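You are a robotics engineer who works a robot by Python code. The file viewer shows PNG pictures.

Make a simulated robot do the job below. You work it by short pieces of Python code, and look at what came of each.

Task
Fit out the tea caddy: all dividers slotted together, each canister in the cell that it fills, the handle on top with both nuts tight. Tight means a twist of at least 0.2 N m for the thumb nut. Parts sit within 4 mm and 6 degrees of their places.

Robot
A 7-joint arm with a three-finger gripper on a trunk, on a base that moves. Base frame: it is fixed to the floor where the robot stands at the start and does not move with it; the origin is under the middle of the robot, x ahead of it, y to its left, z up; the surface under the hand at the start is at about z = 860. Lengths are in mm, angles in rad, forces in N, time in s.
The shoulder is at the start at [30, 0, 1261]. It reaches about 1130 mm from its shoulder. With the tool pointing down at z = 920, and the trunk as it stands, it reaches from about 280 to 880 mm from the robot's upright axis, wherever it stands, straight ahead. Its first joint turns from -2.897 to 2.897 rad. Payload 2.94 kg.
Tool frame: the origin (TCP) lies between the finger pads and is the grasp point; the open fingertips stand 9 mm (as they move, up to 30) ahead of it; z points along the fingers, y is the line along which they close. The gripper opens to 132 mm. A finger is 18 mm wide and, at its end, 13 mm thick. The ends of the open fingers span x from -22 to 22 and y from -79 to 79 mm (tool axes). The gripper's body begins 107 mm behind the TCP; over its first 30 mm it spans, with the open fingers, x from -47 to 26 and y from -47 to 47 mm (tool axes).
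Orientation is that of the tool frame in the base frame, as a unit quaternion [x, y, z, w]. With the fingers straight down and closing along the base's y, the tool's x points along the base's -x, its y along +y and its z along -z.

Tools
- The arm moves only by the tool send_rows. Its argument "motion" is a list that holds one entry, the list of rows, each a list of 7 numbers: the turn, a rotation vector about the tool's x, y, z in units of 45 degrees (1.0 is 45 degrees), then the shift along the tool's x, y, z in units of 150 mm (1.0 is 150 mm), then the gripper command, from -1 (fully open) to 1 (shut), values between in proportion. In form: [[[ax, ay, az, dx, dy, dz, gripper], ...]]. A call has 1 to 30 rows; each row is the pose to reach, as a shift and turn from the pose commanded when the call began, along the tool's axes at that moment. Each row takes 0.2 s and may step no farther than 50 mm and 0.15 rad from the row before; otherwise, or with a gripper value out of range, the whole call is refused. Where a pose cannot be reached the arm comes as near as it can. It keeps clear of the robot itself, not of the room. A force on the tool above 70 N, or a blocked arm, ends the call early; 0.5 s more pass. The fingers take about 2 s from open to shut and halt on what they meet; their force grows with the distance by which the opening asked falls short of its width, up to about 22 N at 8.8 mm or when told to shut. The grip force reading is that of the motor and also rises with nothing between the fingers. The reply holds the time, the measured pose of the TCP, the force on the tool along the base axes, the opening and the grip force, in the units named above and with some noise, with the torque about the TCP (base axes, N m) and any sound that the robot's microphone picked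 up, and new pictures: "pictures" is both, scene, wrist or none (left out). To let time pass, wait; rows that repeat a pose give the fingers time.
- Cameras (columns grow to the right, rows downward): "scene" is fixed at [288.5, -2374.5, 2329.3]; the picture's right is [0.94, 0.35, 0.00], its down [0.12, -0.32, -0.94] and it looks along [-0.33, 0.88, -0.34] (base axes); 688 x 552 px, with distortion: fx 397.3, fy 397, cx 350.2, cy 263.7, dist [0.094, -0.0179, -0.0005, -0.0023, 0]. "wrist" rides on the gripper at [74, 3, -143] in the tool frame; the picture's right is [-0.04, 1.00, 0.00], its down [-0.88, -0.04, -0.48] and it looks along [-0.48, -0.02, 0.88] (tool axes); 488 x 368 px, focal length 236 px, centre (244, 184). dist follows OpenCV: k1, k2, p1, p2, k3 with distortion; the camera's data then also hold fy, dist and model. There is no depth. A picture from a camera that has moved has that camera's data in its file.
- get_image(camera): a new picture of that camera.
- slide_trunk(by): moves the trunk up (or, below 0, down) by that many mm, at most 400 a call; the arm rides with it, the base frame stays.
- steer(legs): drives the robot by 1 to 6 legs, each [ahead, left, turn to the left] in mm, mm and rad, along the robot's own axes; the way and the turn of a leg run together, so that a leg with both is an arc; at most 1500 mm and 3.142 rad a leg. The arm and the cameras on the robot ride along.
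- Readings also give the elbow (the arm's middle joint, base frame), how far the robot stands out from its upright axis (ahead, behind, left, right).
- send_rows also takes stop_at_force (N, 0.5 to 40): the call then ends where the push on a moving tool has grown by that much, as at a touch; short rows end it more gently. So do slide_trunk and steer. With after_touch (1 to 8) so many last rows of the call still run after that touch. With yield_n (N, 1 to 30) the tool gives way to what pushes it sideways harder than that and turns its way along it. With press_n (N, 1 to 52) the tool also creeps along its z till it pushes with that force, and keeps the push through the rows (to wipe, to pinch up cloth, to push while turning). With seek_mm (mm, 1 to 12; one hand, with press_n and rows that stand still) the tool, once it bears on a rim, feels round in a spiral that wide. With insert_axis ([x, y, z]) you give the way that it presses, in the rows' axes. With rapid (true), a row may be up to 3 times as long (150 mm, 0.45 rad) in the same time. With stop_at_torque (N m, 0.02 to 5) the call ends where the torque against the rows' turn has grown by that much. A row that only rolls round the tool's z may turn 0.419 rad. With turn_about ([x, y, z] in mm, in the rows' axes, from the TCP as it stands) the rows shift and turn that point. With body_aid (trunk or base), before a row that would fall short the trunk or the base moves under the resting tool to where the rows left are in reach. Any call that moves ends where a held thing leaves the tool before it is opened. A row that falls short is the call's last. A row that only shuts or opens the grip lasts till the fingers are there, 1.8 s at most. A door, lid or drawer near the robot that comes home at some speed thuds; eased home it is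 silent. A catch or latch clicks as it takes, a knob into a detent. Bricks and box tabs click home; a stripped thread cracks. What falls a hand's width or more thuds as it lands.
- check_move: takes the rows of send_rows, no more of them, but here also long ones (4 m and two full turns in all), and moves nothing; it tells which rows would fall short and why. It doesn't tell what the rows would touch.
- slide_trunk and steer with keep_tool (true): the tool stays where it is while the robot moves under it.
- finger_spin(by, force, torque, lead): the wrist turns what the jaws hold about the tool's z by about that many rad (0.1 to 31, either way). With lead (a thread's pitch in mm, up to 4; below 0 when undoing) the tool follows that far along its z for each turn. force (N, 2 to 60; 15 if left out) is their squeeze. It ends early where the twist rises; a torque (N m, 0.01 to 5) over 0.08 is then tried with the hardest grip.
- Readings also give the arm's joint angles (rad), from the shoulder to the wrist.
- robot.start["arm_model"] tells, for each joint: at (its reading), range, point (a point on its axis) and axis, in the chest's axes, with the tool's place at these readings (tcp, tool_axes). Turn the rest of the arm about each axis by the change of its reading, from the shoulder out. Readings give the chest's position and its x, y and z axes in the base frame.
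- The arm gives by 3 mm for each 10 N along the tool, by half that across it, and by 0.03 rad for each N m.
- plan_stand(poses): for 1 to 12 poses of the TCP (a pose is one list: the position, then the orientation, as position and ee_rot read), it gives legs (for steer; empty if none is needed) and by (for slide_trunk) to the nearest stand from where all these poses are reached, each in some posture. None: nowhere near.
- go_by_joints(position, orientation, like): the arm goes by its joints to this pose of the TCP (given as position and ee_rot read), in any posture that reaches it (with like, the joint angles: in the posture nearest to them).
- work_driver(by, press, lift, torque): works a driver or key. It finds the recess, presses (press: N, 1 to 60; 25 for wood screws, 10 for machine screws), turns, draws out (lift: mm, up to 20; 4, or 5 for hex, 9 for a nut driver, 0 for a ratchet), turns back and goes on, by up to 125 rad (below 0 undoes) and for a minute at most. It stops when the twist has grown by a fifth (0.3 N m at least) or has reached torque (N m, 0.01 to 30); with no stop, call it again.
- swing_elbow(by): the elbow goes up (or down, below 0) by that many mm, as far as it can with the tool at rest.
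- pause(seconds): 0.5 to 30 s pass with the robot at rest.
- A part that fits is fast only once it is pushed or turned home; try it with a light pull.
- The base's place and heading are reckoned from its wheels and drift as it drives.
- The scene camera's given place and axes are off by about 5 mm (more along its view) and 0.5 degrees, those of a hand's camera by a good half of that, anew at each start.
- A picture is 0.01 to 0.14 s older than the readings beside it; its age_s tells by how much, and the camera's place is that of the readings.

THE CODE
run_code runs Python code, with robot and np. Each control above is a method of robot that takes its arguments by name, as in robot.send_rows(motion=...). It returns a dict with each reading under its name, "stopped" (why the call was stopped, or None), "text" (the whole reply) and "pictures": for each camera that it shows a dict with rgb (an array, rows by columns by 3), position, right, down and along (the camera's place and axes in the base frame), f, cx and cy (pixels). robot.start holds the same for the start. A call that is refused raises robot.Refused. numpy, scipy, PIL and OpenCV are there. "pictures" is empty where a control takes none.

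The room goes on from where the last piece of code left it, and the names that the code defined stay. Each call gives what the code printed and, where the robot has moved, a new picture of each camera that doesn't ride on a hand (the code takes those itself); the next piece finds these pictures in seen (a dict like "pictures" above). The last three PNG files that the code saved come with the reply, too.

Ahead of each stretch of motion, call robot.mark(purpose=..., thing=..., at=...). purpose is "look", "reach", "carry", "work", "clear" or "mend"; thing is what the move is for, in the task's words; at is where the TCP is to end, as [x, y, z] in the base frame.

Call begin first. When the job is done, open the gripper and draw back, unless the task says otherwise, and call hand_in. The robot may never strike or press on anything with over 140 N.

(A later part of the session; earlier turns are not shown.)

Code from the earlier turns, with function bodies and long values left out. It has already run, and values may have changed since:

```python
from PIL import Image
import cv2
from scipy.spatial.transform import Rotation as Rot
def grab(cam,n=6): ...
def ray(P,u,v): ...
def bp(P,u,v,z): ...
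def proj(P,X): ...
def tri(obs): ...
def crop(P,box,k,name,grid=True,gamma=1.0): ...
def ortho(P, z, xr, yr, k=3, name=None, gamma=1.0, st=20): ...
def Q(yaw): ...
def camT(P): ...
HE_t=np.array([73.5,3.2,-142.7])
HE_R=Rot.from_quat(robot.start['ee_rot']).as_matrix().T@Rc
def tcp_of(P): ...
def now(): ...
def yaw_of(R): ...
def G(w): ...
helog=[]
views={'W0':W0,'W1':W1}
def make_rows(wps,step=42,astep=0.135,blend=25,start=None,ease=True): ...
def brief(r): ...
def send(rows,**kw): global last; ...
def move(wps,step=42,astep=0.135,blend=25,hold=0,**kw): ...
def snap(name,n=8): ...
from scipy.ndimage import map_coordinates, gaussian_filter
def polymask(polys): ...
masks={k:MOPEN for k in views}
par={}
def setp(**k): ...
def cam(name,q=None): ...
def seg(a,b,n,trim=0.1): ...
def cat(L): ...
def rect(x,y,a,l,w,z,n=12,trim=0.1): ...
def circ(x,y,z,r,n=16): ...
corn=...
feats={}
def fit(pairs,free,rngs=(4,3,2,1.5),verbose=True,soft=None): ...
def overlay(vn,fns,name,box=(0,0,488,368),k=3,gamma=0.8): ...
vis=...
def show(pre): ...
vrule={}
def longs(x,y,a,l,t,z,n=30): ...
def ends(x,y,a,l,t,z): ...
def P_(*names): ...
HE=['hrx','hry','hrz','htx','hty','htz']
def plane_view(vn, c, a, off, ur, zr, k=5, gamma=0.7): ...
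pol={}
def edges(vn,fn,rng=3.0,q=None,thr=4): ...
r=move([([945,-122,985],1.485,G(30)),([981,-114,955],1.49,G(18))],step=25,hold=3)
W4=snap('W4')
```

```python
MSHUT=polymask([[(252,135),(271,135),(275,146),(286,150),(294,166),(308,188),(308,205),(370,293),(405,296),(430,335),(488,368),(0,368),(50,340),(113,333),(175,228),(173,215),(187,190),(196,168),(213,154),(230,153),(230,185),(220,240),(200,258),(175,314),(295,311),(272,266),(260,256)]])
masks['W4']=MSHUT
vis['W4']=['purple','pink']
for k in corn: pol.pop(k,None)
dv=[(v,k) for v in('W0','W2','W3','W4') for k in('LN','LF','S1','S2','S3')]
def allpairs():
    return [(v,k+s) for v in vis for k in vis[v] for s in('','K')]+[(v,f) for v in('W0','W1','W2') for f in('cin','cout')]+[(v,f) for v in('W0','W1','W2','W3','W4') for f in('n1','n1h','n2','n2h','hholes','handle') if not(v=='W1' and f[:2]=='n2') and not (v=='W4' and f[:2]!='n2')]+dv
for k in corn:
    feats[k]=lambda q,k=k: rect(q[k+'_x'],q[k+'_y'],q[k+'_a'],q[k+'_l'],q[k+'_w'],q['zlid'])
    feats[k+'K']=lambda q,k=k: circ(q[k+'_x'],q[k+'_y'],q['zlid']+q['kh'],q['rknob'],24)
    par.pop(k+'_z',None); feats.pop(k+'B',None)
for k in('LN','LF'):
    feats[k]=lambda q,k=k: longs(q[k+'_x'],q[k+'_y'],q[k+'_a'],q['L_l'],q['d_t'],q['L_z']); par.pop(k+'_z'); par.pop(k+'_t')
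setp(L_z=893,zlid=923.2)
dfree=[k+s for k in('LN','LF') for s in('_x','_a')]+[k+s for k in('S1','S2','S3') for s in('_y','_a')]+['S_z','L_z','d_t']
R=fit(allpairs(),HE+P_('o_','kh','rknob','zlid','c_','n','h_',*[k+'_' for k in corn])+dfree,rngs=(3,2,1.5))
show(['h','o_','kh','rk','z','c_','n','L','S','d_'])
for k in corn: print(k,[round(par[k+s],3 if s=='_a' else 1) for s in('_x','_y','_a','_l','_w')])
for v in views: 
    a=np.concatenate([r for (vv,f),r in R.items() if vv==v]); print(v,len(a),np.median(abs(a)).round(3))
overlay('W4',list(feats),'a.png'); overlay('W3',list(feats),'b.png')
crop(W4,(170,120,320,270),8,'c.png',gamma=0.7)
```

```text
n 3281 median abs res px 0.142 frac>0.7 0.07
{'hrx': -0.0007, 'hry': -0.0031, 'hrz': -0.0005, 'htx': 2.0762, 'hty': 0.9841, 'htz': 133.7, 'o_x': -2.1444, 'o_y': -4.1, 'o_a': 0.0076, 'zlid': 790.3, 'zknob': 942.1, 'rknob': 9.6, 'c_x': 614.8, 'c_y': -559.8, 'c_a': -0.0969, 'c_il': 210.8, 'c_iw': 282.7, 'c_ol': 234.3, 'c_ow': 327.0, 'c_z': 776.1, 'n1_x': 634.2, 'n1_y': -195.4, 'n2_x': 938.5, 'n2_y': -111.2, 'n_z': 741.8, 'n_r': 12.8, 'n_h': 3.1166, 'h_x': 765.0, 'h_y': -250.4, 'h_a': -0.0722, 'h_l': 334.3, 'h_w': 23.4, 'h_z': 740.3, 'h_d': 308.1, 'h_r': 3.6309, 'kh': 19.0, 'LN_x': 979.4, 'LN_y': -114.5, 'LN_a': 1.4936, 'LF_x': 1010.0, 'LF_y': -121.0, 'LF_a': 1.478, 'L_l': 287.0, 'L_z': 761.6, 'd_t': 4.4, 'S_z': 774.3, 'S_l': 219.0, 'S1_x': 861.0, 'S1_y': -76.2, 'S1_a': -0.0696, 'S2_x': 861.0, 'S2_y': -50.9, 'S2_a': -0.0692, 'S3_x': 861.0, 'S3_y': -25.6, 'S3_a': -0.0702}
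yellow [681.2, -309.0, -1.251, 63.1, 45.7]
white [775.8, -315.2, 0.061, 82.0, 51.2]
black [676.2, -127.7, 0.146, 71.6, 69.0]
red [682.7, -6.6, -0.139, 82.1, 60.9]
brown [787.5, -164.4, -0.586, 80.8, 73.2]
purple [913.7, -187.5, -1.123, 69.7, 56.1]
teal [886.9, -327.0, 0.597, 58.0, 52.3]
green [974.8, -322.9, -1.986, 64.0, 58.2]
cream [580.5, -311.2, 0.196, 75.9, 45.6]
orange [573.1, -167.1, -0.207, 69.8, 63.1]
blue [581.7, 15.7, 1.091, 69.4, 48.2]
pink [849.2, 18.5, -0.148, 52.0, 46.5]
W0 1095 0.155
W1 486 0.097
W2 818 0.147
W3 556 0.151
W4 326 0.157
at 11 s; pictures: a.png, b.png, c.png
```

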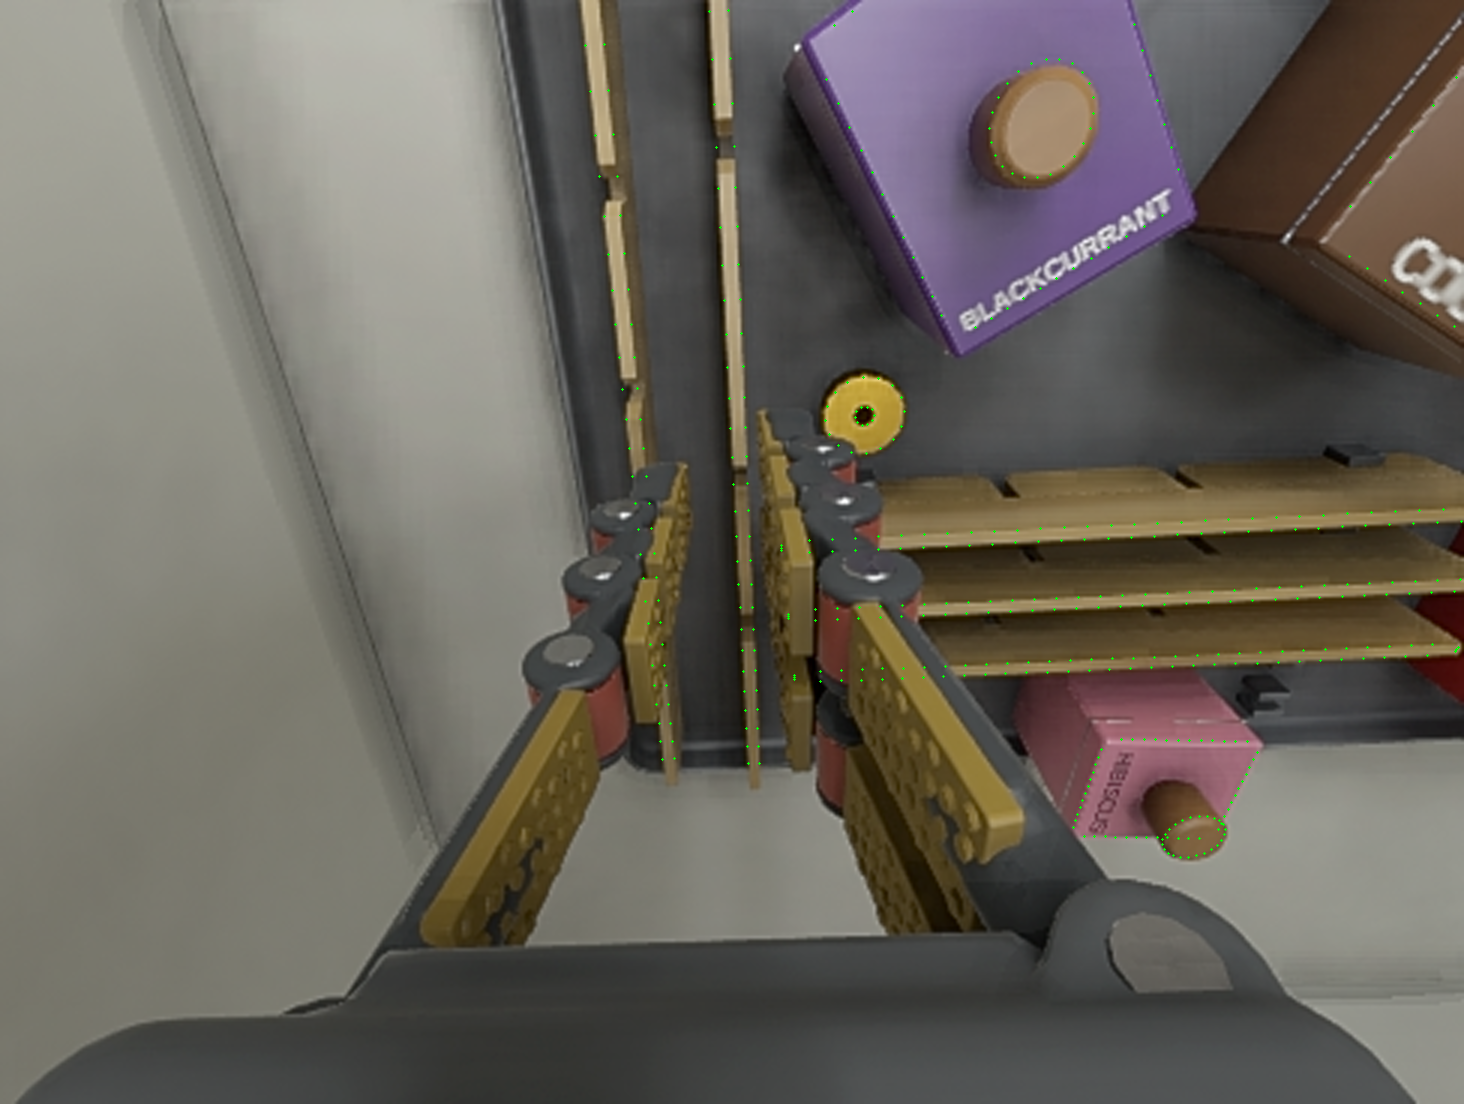

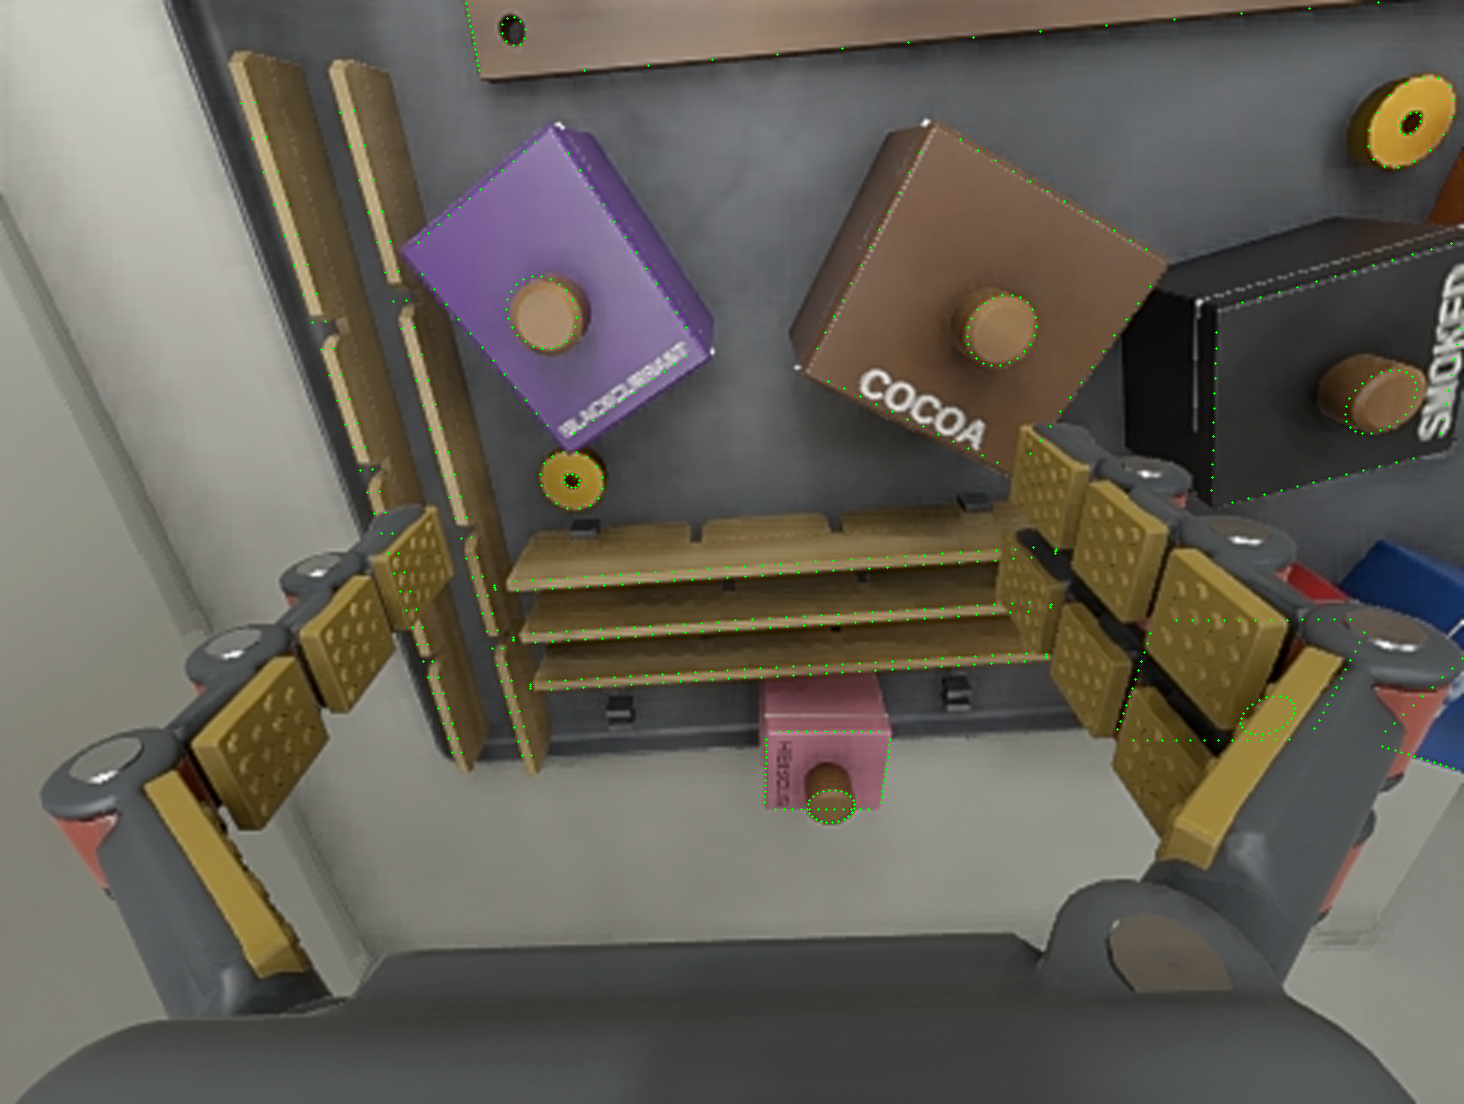

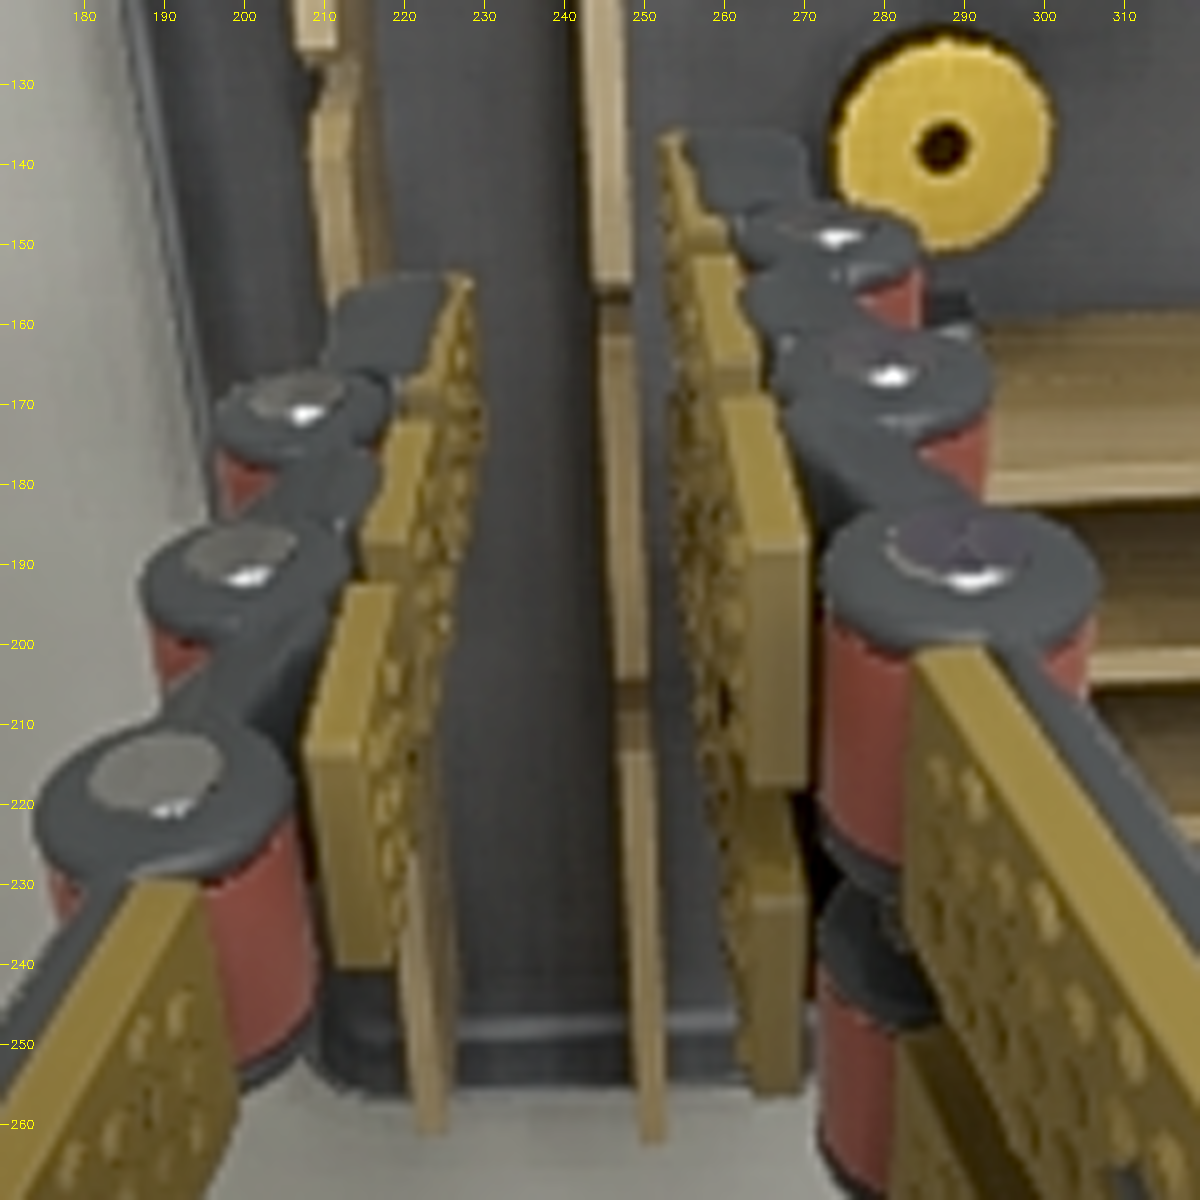

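```python
dz=par['htz']
for k in('zlid','c_z','n_z','h_z','L_z','S_z'): par[k]+=dz
par['htz']=0; HE=['hrx','hry','hrz','htx','hty']
R=fit(allpairs(),HE+P_('o_','kh','rknob','zlid','c_','n','h_',*[k+'_' for k in corn])+dfree,rngs=(2,1.5))
show(['h','o_','kh','rk','z','c_','n','L','S','d_'])
def toolcam(rgb=None,q=None):
    q=q or par
    Rc=Rot.from_rotvec([q['hrx'],q['hry'],q['hrz']]).as_matrix()@HE_R
    return dict(rgb=rgb,position=HE_t+[q['htx'],q['hty'],q['htz']],right=Rc[:,0],down=Rc[:,1],along=Rc[:,2],f=236.,cx=243.5,cy=183.5)
TC=toolcam()
def onplane(C,u,v,ax,val):
    d=ray(C,u,v); return C['position']+d*(val-C['position'][ax])/d[ax]
print(onplane(TC,252,135.5,0,22),onplane(TC,228.3,153.3,0,9),onplane(TC,270,136,0,22),onplane(TC,211,156,0,9))
print('open',onplane(TC,340,142,0,22),onplane(TC,145,169,0,9))
print([ (np.array(Rot.from_quat(q).as_matrix().T@(c[1]-p))).round(1) for p,q,c in helog])
ortho(cam('W4'),par['L_z'],(950,1040),(-230,50),5,'a.png',st=10)
ortho(cam('W3'),par['L_z'],(950,1040),(-280,50),5,'b.png',st=10)
```

```text
n 3275 median abs res px 0.145 frac>0.7 0.07
{'hrx': -0.0007, 'hry': -0.004, 'hrz': -0.002, 'htx': 1.7749, 'hty': 0.3817, 'htz': 0, 'o_x': -3.0409, 'o_y': -4.2, 'o_a': 0.0077, 'zlid': 924.1, 'zknob': 942.1, 'rknob': 9.6, 'c_x': 615.8, 'c_y': -560.4, 'c_a': -0.0956, 'c_il': 211.0, 'c_iw': 282.8, 'c_ol': 234.5, 'c_ow': 327.2, 'c_z': 909.8, 'n1_x': 634.7, 'n1_y': -196.0, 'n2_x': 938.9, 'n2_y': -111.2, 'n_z': 875.5, 'n_r': 12.9, 'n_h': 3.1146, 'h_x': 765.5, 'h_y': -250.6, 'h_a': -0.0701, 'h_l': 334.5, 'h_w': 23.4, 'h_z': 874.2, 'h_d': 308.2, 'h_r': 3.497, 'kh': 19.1, 'LN_x': 979.6, 'LN_y': -114.5, 'LN_a': 1.4948, 'LF_x': 1010.2, 'LF_y': -121.0, 'LF_a': 1.479, 'L_l': 287.0, 'L_z': 895.9, 'd_t': 4.4, 'S_z': 907.9, 'S_l': 219.0, 'S1_x': 861.0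, 'S1_y': -76.1, 'S1_a': -0.0682, 'S2_x': 861.0, 'S2_y': -50.9, 'S2_a': -0.0679, 'S3_x': 861.0, 'S3_y': -25.6, 'S3_a': -0.0688}
[22.          7.98089772 30.00326346] [  9.         -10.69609031  28.8130601 ] [22.         21.1712506  27.02278782] [  9.         -23.61297092  24.56730013]
open [22.         65.67273306  7.95791782] [  9.         -66.94930164   5.11032166]
[array([  75.4,    4.9, -143.8]), array([  74.1,    4.1, -143. ]), array([  74.1,    2.7, -143.7])]
at 11 s; pictures: a.png, b.png
```

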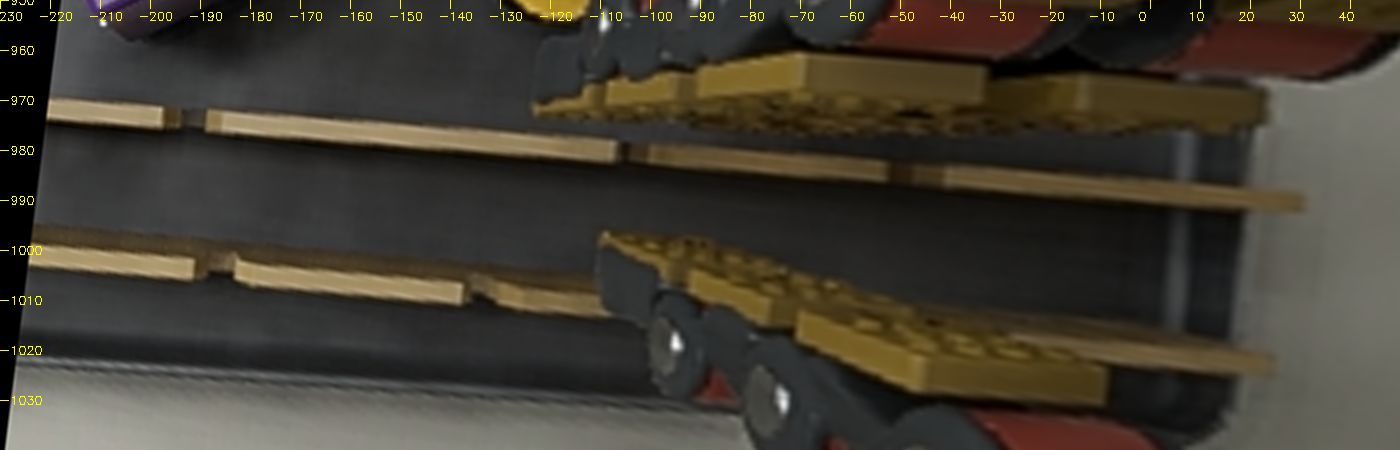

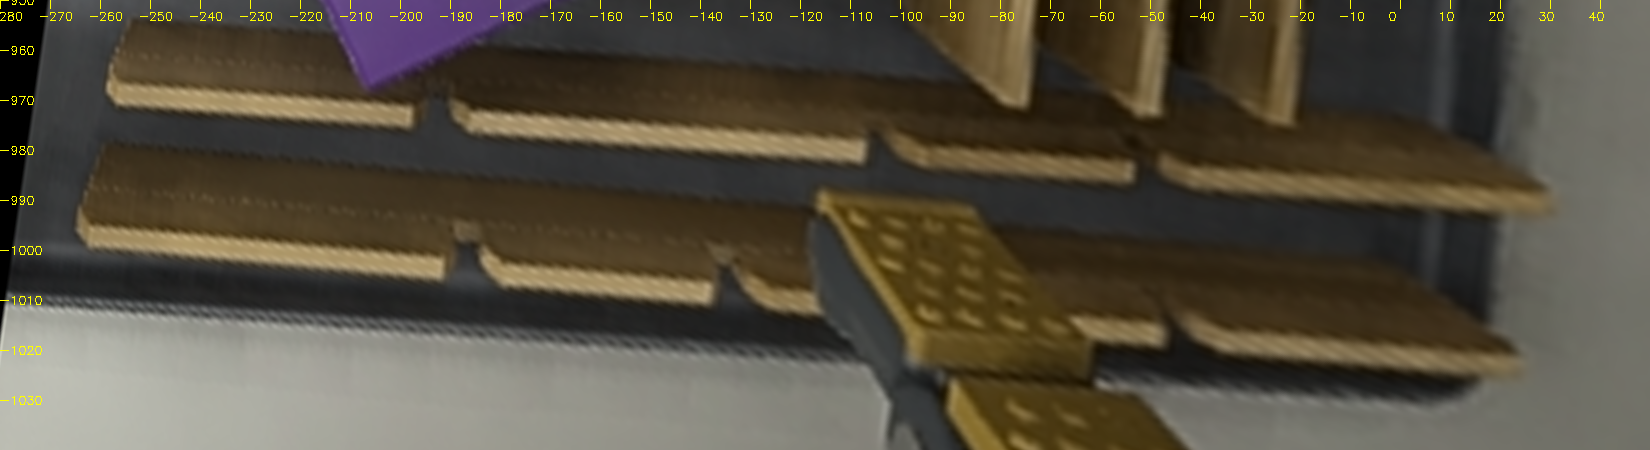

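```python
HE_t=np.array([74.2,3.4,-143.2])
def c2w(a,b,z=0,q=None):
    q=q or par; c,s=np.cos(q['c_a']),np.sin(q['c_a']); return np.array([q['c_x']+a*c-b*s,q['c_y']+a*s+b*c,z])
def cortho(vn,z,ar,br,k=5,gamma=0.8,st=10,name=None):
    C=cam(vn); A,B=np.meshgrid(np.arange(ar[0],ar[1],1/k),np.arange(br[0],br[1],1/k),indexing='ij')
    c,s=np.cos(par['c_a']),np.sin(par['c_a'])
    X=np.stack([par['c_x']+A*c-B*s,par['c_y']+A*s+B*c,0*A+z],-1)
    uv=proj(C,X.reshape(-1,3)).astype(np.float32).reshape(A.shape+(2,))
    b=cv2.remap(C['rgb'],uv[...,0],uv[...,1],cv2.INTER_CUBIC); b=(255*(b/255.)**gamma).astype(np.uint8)
    if st:
        for u in range(int(np.ceil(br[0]/st)*st),int(br[1]),st):
            x=int((u-br[0])*k); cv2.line(b,(x,0),(x,8),(0,255,0),1); cv2.putText(b,str(u),(x-12,20),0,0.35,(0,255,0),1)
        for u in range(int(np.ceil(ar[0]/st)*st),int(ar[1]),st):
            y=int((u-ar[0])*k); cv2.line(b,(0,y),(8,y),(0,255,0),1); cv2.putText(b,str(u),(10,y+4),0,0.35,(0,255,0),1)
    if name: Image.fromarray(b).save(name)
    return b
cortho('W1',par['c_z'],(-125,125),(-170,170),4.5,name='a.png')
def dark_centres(vn,axis,level,guesses,hw=7):
    out=[]
    for g in guesses:
        if axis==0: b=cortho(vn,par['c_z'],(level-1,level+1),(g-hw,g+hw),10,1,0).astype(float).mean((0,2))
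        else: b=cortho(vn,par['c_z'],(g-hw,g+hw),(level-1,level+1),10,1,0).astype(float).mean((1,2))
        t=np.arange(len(b))/10+g-hw; bg=np.interp(t,[t[5],t[-5]],[b[:10].mean(),b[-10:].mean()]); d=np.clip(bg-b,0,None); m=d>d.max()/2
        out.append((round((t[m]*d[m]).sum()/d[m].sum(),2),round(m.sum()/10,1)))
    return out
print(dark_centres('W1',0,-108,[-66,-12,78]),dark_centres('W1',0,108,[-66,-12,78]))
print(dark_centres('W1',1,144,[-37,23]),dark_centres('W1',1,-144,[-37,23]))
print(dark_centres('W2',0,108,[78]),dark_centres('W0',0,-108,[78]))
cortho('W2',par['c_z'],(60,125),(50,170),10,name='b.png')
```

```text
[(np.float64(-65.59), np.float64(4.7)), (np.float64(-12.12), np.float64(4.7)), (np.float64(77.67), np.float64(4.5))] [(np.float64(-65.95), np.float64(4.6)), (np.float64(-12.21), np.float64(4.7)), (np.float64(77.71), np.float64(4.5))]
[(np.float64(-35.6), np.float64(4.6)), (np.float64(23.78), np.float64(4.8))] [(np.float64(-35.95), np.float64(4.8)), (np.float64(23.72), np.float64(4.8))]
[(np.float64(78.3), np.float64(4.9))] [(np.float64(78.07), np.float64(4.8))]
at 11 s; pictures: a.png, b.png
```

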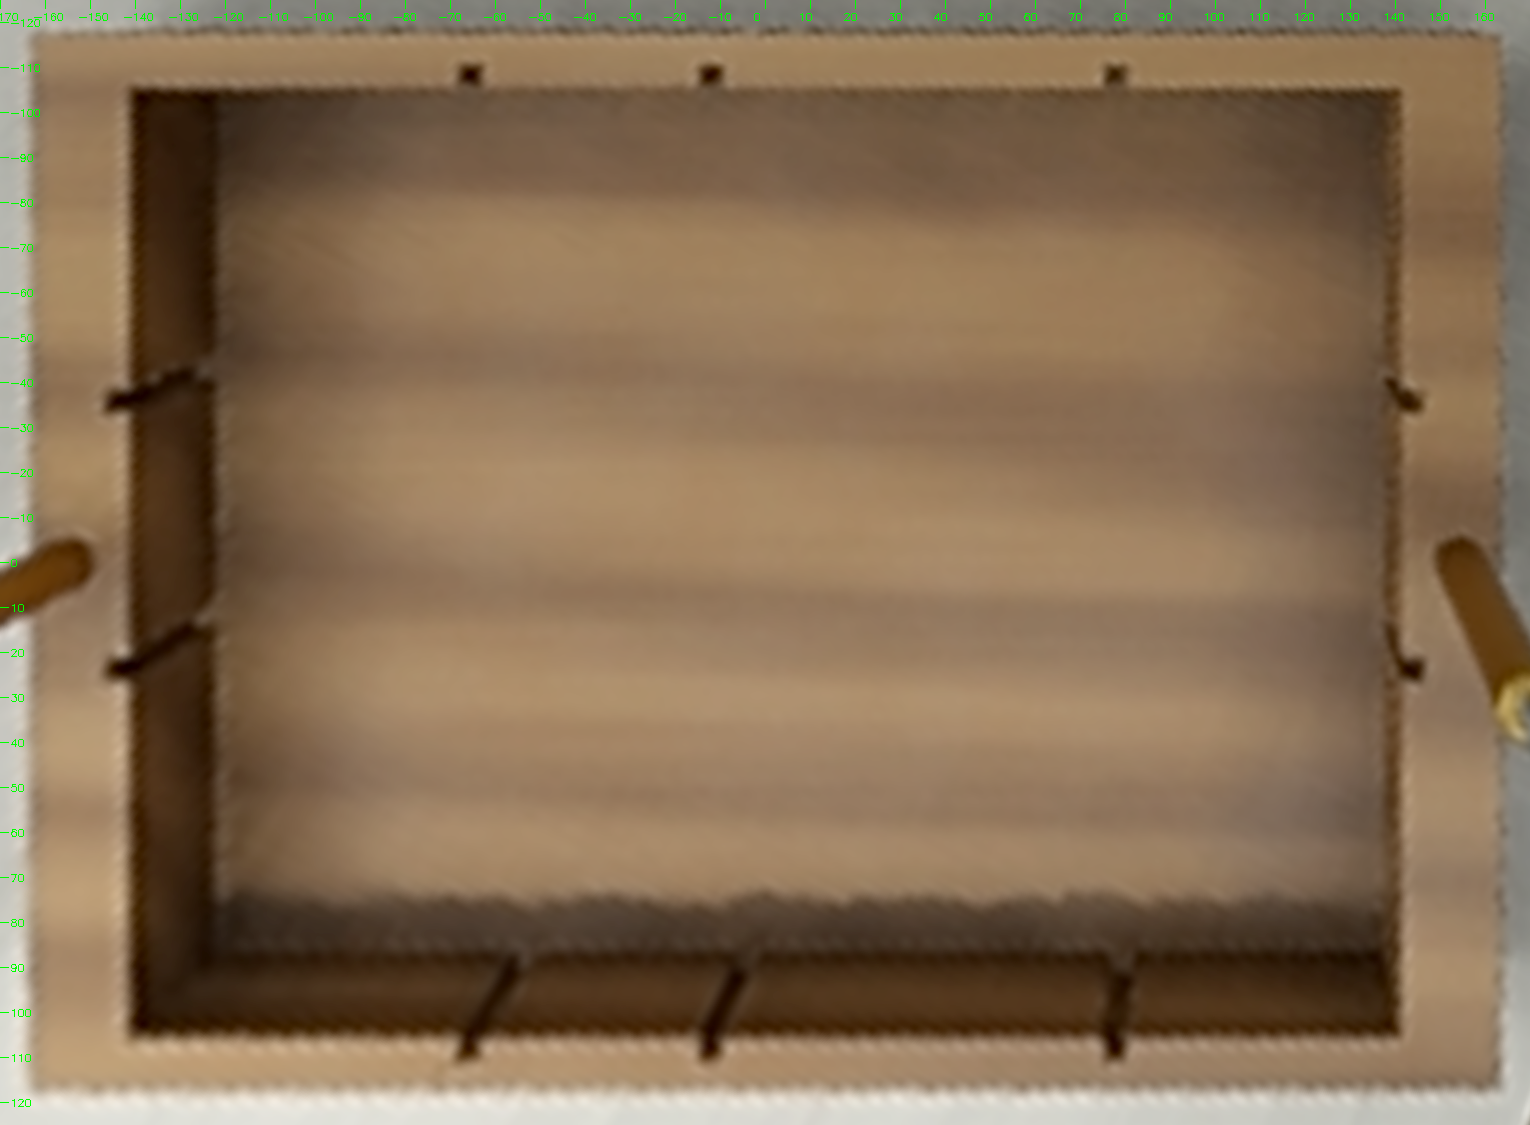

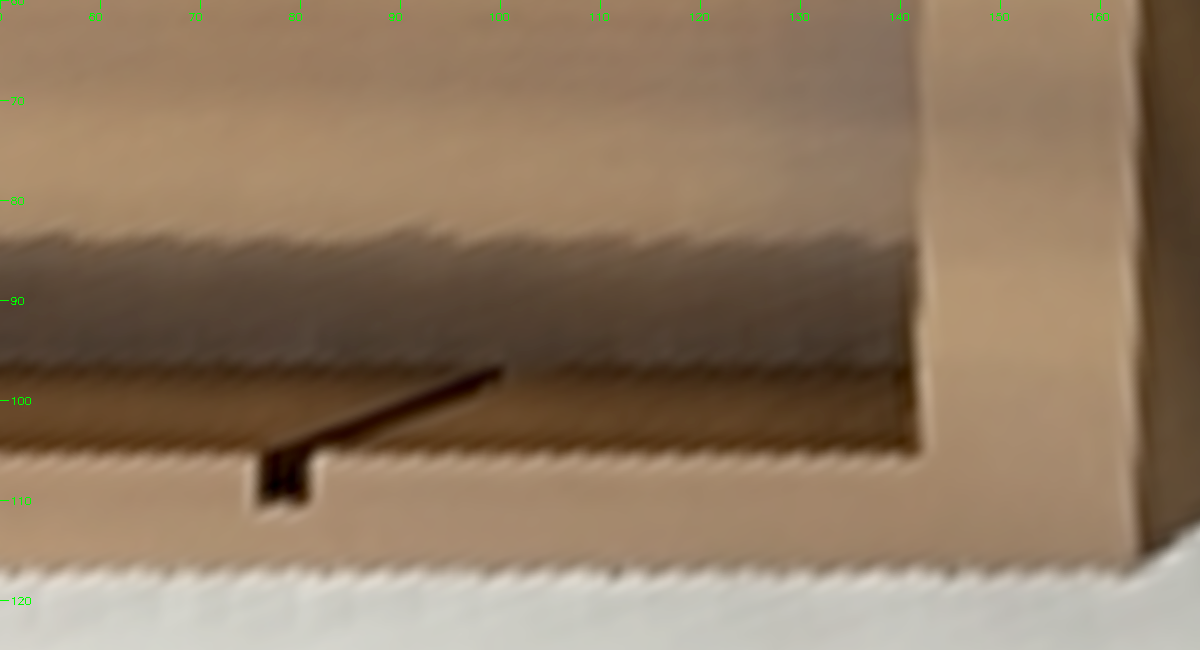

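```python
def kortho(vn,k,z,S=55,kk=4):
    C=cam(vn); A,B=np.meshgrid(np.arange(-S,S,1/kk),np.arange(-S,S,1/kk),indexing='ij')
    c,s=np.cos(par[k+'_a']),np.sin(par[k+'_a'])
    X=np.stack([par[k+'_x']+A*c-B*s,par[k+'_y']+A*s+B*c,0*A+z],-1)
    uv=proj(C,X.reshape(-1,3)).astype(np.float32).reshape(A.shape+(2,))
    b=cv2.remap(C['rgb'],uv[...,0],uv[...,1],cv2.INTER_CUBIC); b=(255*(b/255.)**0.6).astype(np.uint8)
    for u in range(-50,51,10):
        x=int((u+S)*kk); cv2.line(b,(x,0),(x,8),(0,255,0),1); cv2.putText(b,str(u),(x-12,20),0,0.35,(0,255,0),1)
        cv2.line(b,(0,x),(8,x),(0,255,0),1); cv2.putText(b,str(u),(10,x+4),0,0.35,(0,255,0),1)
    cv2.putText(b,f'{k} {vn} {z:.0f}',(40,2*S*kk-8),0,0.5,(255,255,0),1)
    return b
Image.fromarray(np.vstack([np.hstack([kortho(v,'purple',z) for v in('W0','W2','W3','W4')]) for z in(924,863)])).save('a.png')
Image.fromarray(np.vstack([np.hstack([kortho(v,k,z) for v,k in(('W0','black'),('W2','black'),('W0','blue'),('W2','red'))]) for z in(924,863)])).save('b.png')
```

```text
at 11 s; pictures: a.png, b.png
```

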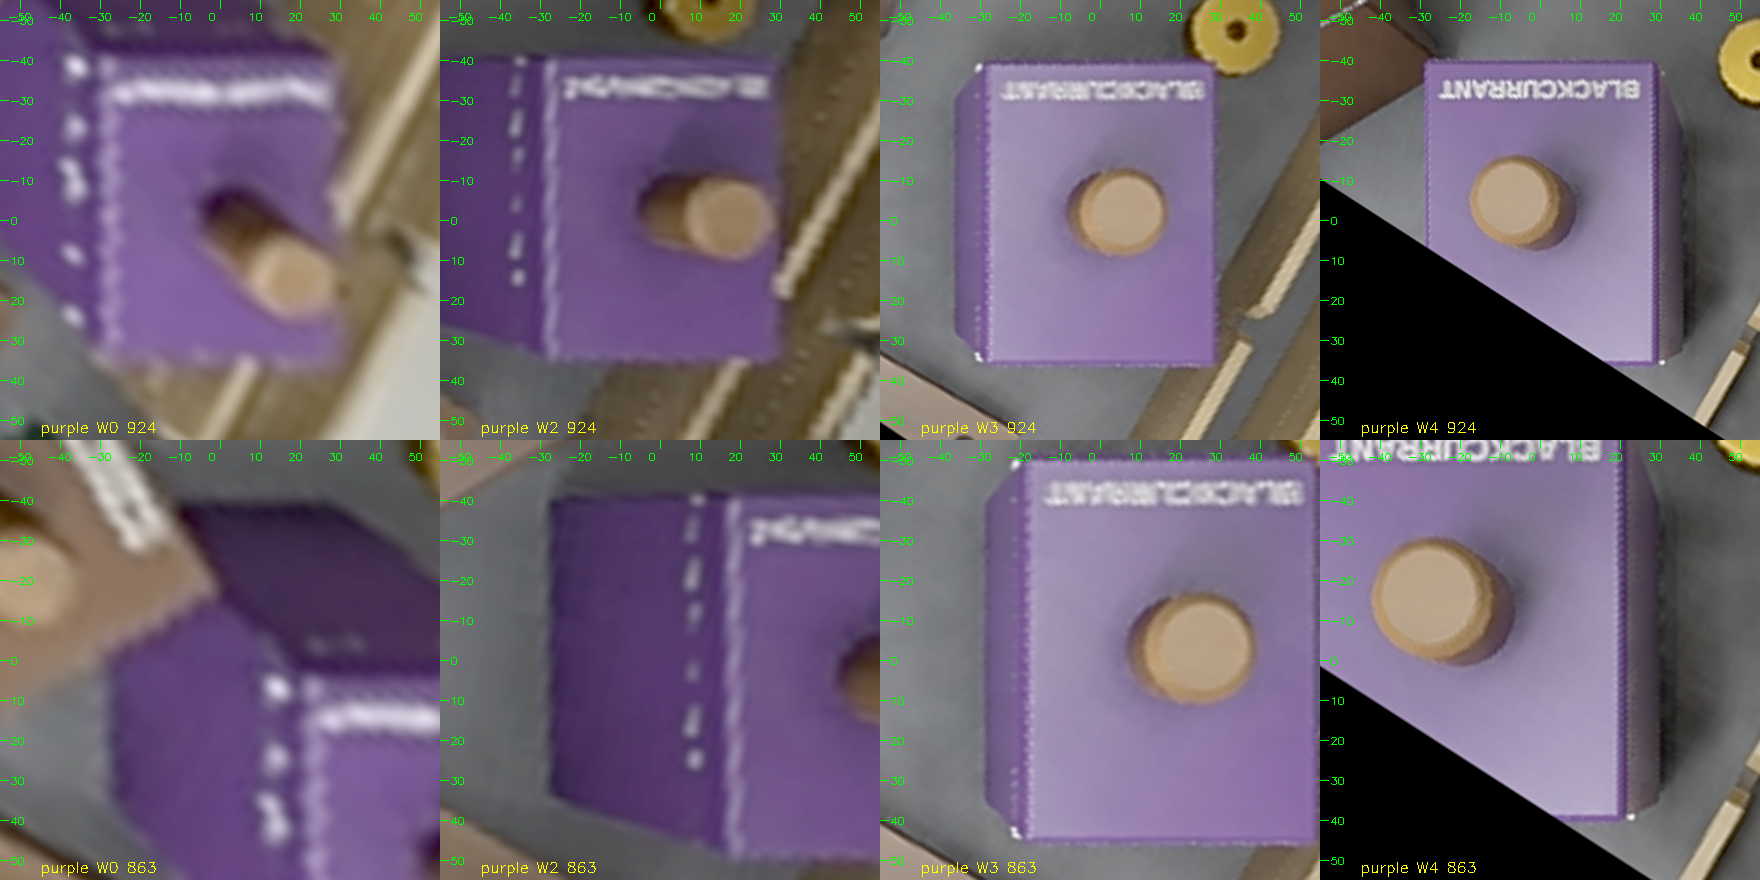

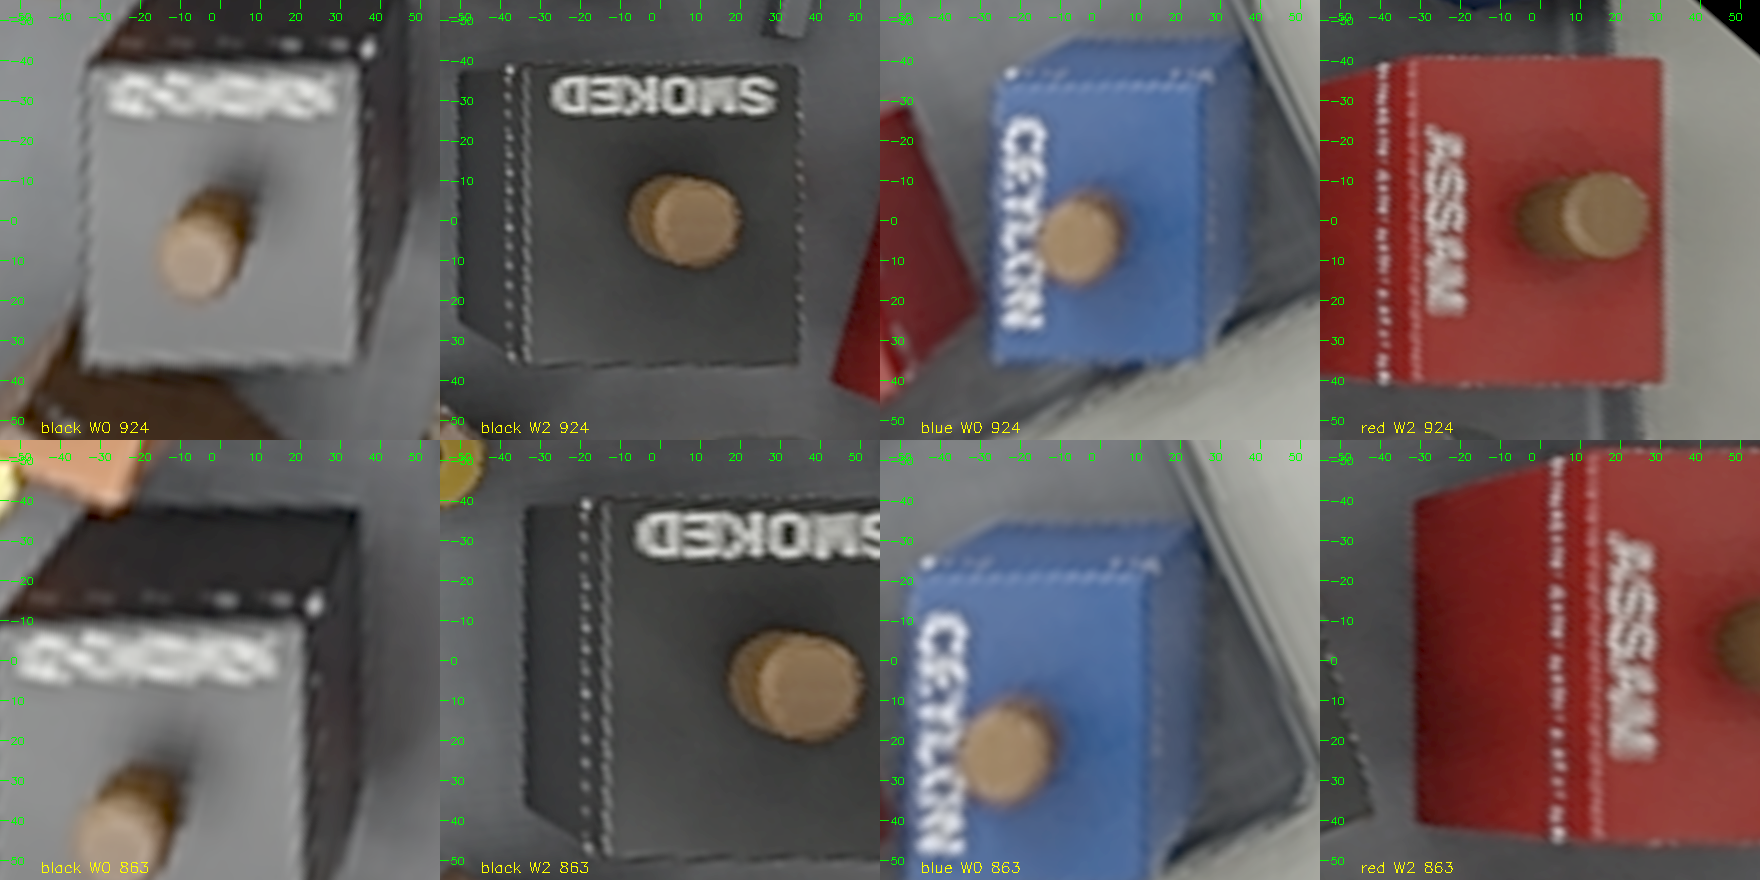

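```python
SA=[-35.8,23.75]; SB=[-65.8,-12.1,77.9]
Aint=[(-105.4,SA[0]-2),(SA[0]+2,SA[1]-2),(SA[1]+2,105.4)]
Bint=[(-141.4,SB[0]-2),(SB[0]+2,SB[1]-2),(SB[1]+2,SB[2]-2),(SB[2]+2,141.4)]
cell={'orange':(0,0),'yellow':(0,1),'red':(0,2),'green':(0,3),'blue':(1,0),'pink':(1,1),'white':(1,2),'teal':(1,3),'black':(2,0),'cream':(2,1),'brown':(2,2),'purple':(2,3)}
long_is_a={}
for k,(i,j) in cell.items():
    da=Aint[i][1]-Aint[i][0]-4; db=Bint[j][1]-Bint[j][0]-4
    long_is_a[k]=da>db; setp(**{k+'_l':max(da,db),k+'_w':min(da,db)})
def shift(k,dl,dw):
    a=par[k+'_a']; par[k+'_x']+=dl*np.cos(a)-dw*np.sin(a); par[k+'_y']+=dl*np.sin(a)+dw*np.cos(a)
shift('purple',-2,0.5); shift('black',-1.5,0); shift('blue',0,-1); shift('red',0,-1)
setp(kh=16.5,rknob=10,gap=0)
for k in corn:
    feats[k]=lambda q,k=k: rect(q[k+'_x'],q[k+'_y'],q[k+'_a'],q[k+'_l']+q['gap'],q[k+'_w']+q['gap'],q['zlid'])
    vrule[k]=lambda f:f<0.1
KP=[k+s for k in corn for s in('_x','_y','_a')]
fit([(v,k+s) for v in vis for k in vis[v] for s in('','K')],KP,rngs=(3,2),verbose=True)
R=fit(allpairs(),HE+P_('o_','kh','rknob','zlid','c_','n','h_','gap')+KP+dfree,rngs=(2,1.5,1.2))
show(['h','o_','kh','rk','z','c_','n','L','S','d_','gap'])
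for k in corn: print(k,[round(par[k+s],3 if s=='_a' else 1) for s in('_x','_y','_a','_l','_w')])
for v in views: 
    a=np.concatenate([r for (vv,f),r in R.items() if vv==v]); print(v,len(a),np.median(abs(a)).round(3))
overlay('W4',list(feats),'a.png'); overlay('W2',list(feats),'b.png'); overlay('W0',list(feats),'c.png',(70,110,310,310),6)
```

```text
n 1099 median abs res px 0.247 frac>0.7 0.21
n 2742 median abs res px 0.145 frac>0.7 0.07
{'hrx': -0.001, 'hry': -0.0039, 'hrz': -0.0027, 'htx': 1.6037, 'hty': 0.1552, 'htz': 0, 'o_x': -3.2199, 'o_y': -4.3, 'o_a': 0.0078, 'zlid': 924.1, 'zknob': 942.1, 'rknob': 9.6, 'c_x': 616.0, 'c_y': -560.6, 'c_a': -0.0954, 'c_il': 211.1, 'c_iw': 282.9, 'c_ol': 234.7, 'c_ow': 327.2, 'c_z': 909.6, 'n1_x': 634.7, 'n1_y': -196.0, 'n2_x': 939.0, 'n2_y': -111.0, 'n_z': 875.4, 'n_r': 12.9, 'n_h': 3.116, 'h_x': 765.6, 'h_y': -250.5, 'h_a': -0.0688, 'h_l': 334.7, 'h_w': 23.5, 'h_z': 874.2, 'h_d': 308.3, 'h_r': 3.3678, 'kh': 19.0, 'LN_x': 979.8, 'LN_y': -114.5, 'LN_a': 1.4954, 'LF_x': 1010.2, 'LF_y': -121.0, 'LF_a': 1.4796, 'L_l': 287.0, 'L_z': 895.8, 'd_t': 4.4, 'S_z': 907.9, 'S_l': 219.0, 'S1_x': 861.0, 'S1_y': -76.0, 'S1_a': -0.0677, 'S2_x': 861.0, 'S2_y': -50.8, 'S2_a': -0.0675, 'S3_x': 861.0, 'S3_y': -25.5, 'S3_a': -0.0684, 'gap': -0.3078}
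yellow [682.2, -309.5, -1.25, 63.6, 45.7]
white [776.9, -315.4, 0.06, 82.0, 51.5]
black [675.3, -128.2, 0.15, 75.7, 69.6]
red [682.9, -7.7, -0.143, 82.0, 63.6]
brown [787.6, -164.2, -0.584, 82.0, 75.7]
purple [913.5, -186.5, -1.12, 75.7, 57.5]
teal [888.4, -326.9, 0.588, 57.5, 51.5]
green [976.4, -322.8, -1.985, 63.6, 57.5]
cream [581.2, -311.7, 0.198, 75.7, 45.7]
orange [573.7, -167.6, -0.204, 69.6, 63.6]
blue [580.4, 15.8, 1.088, 69.6, 51.5]
pink [849.3, 19.2, -0.152, 51.5, 45.7]
W0 853 0.158
W1 413 0.094
W2 703 0.156
W3 489 0.139
W4 284 0.176
at 11 s; pictures: a.png, b.png, c.png
```

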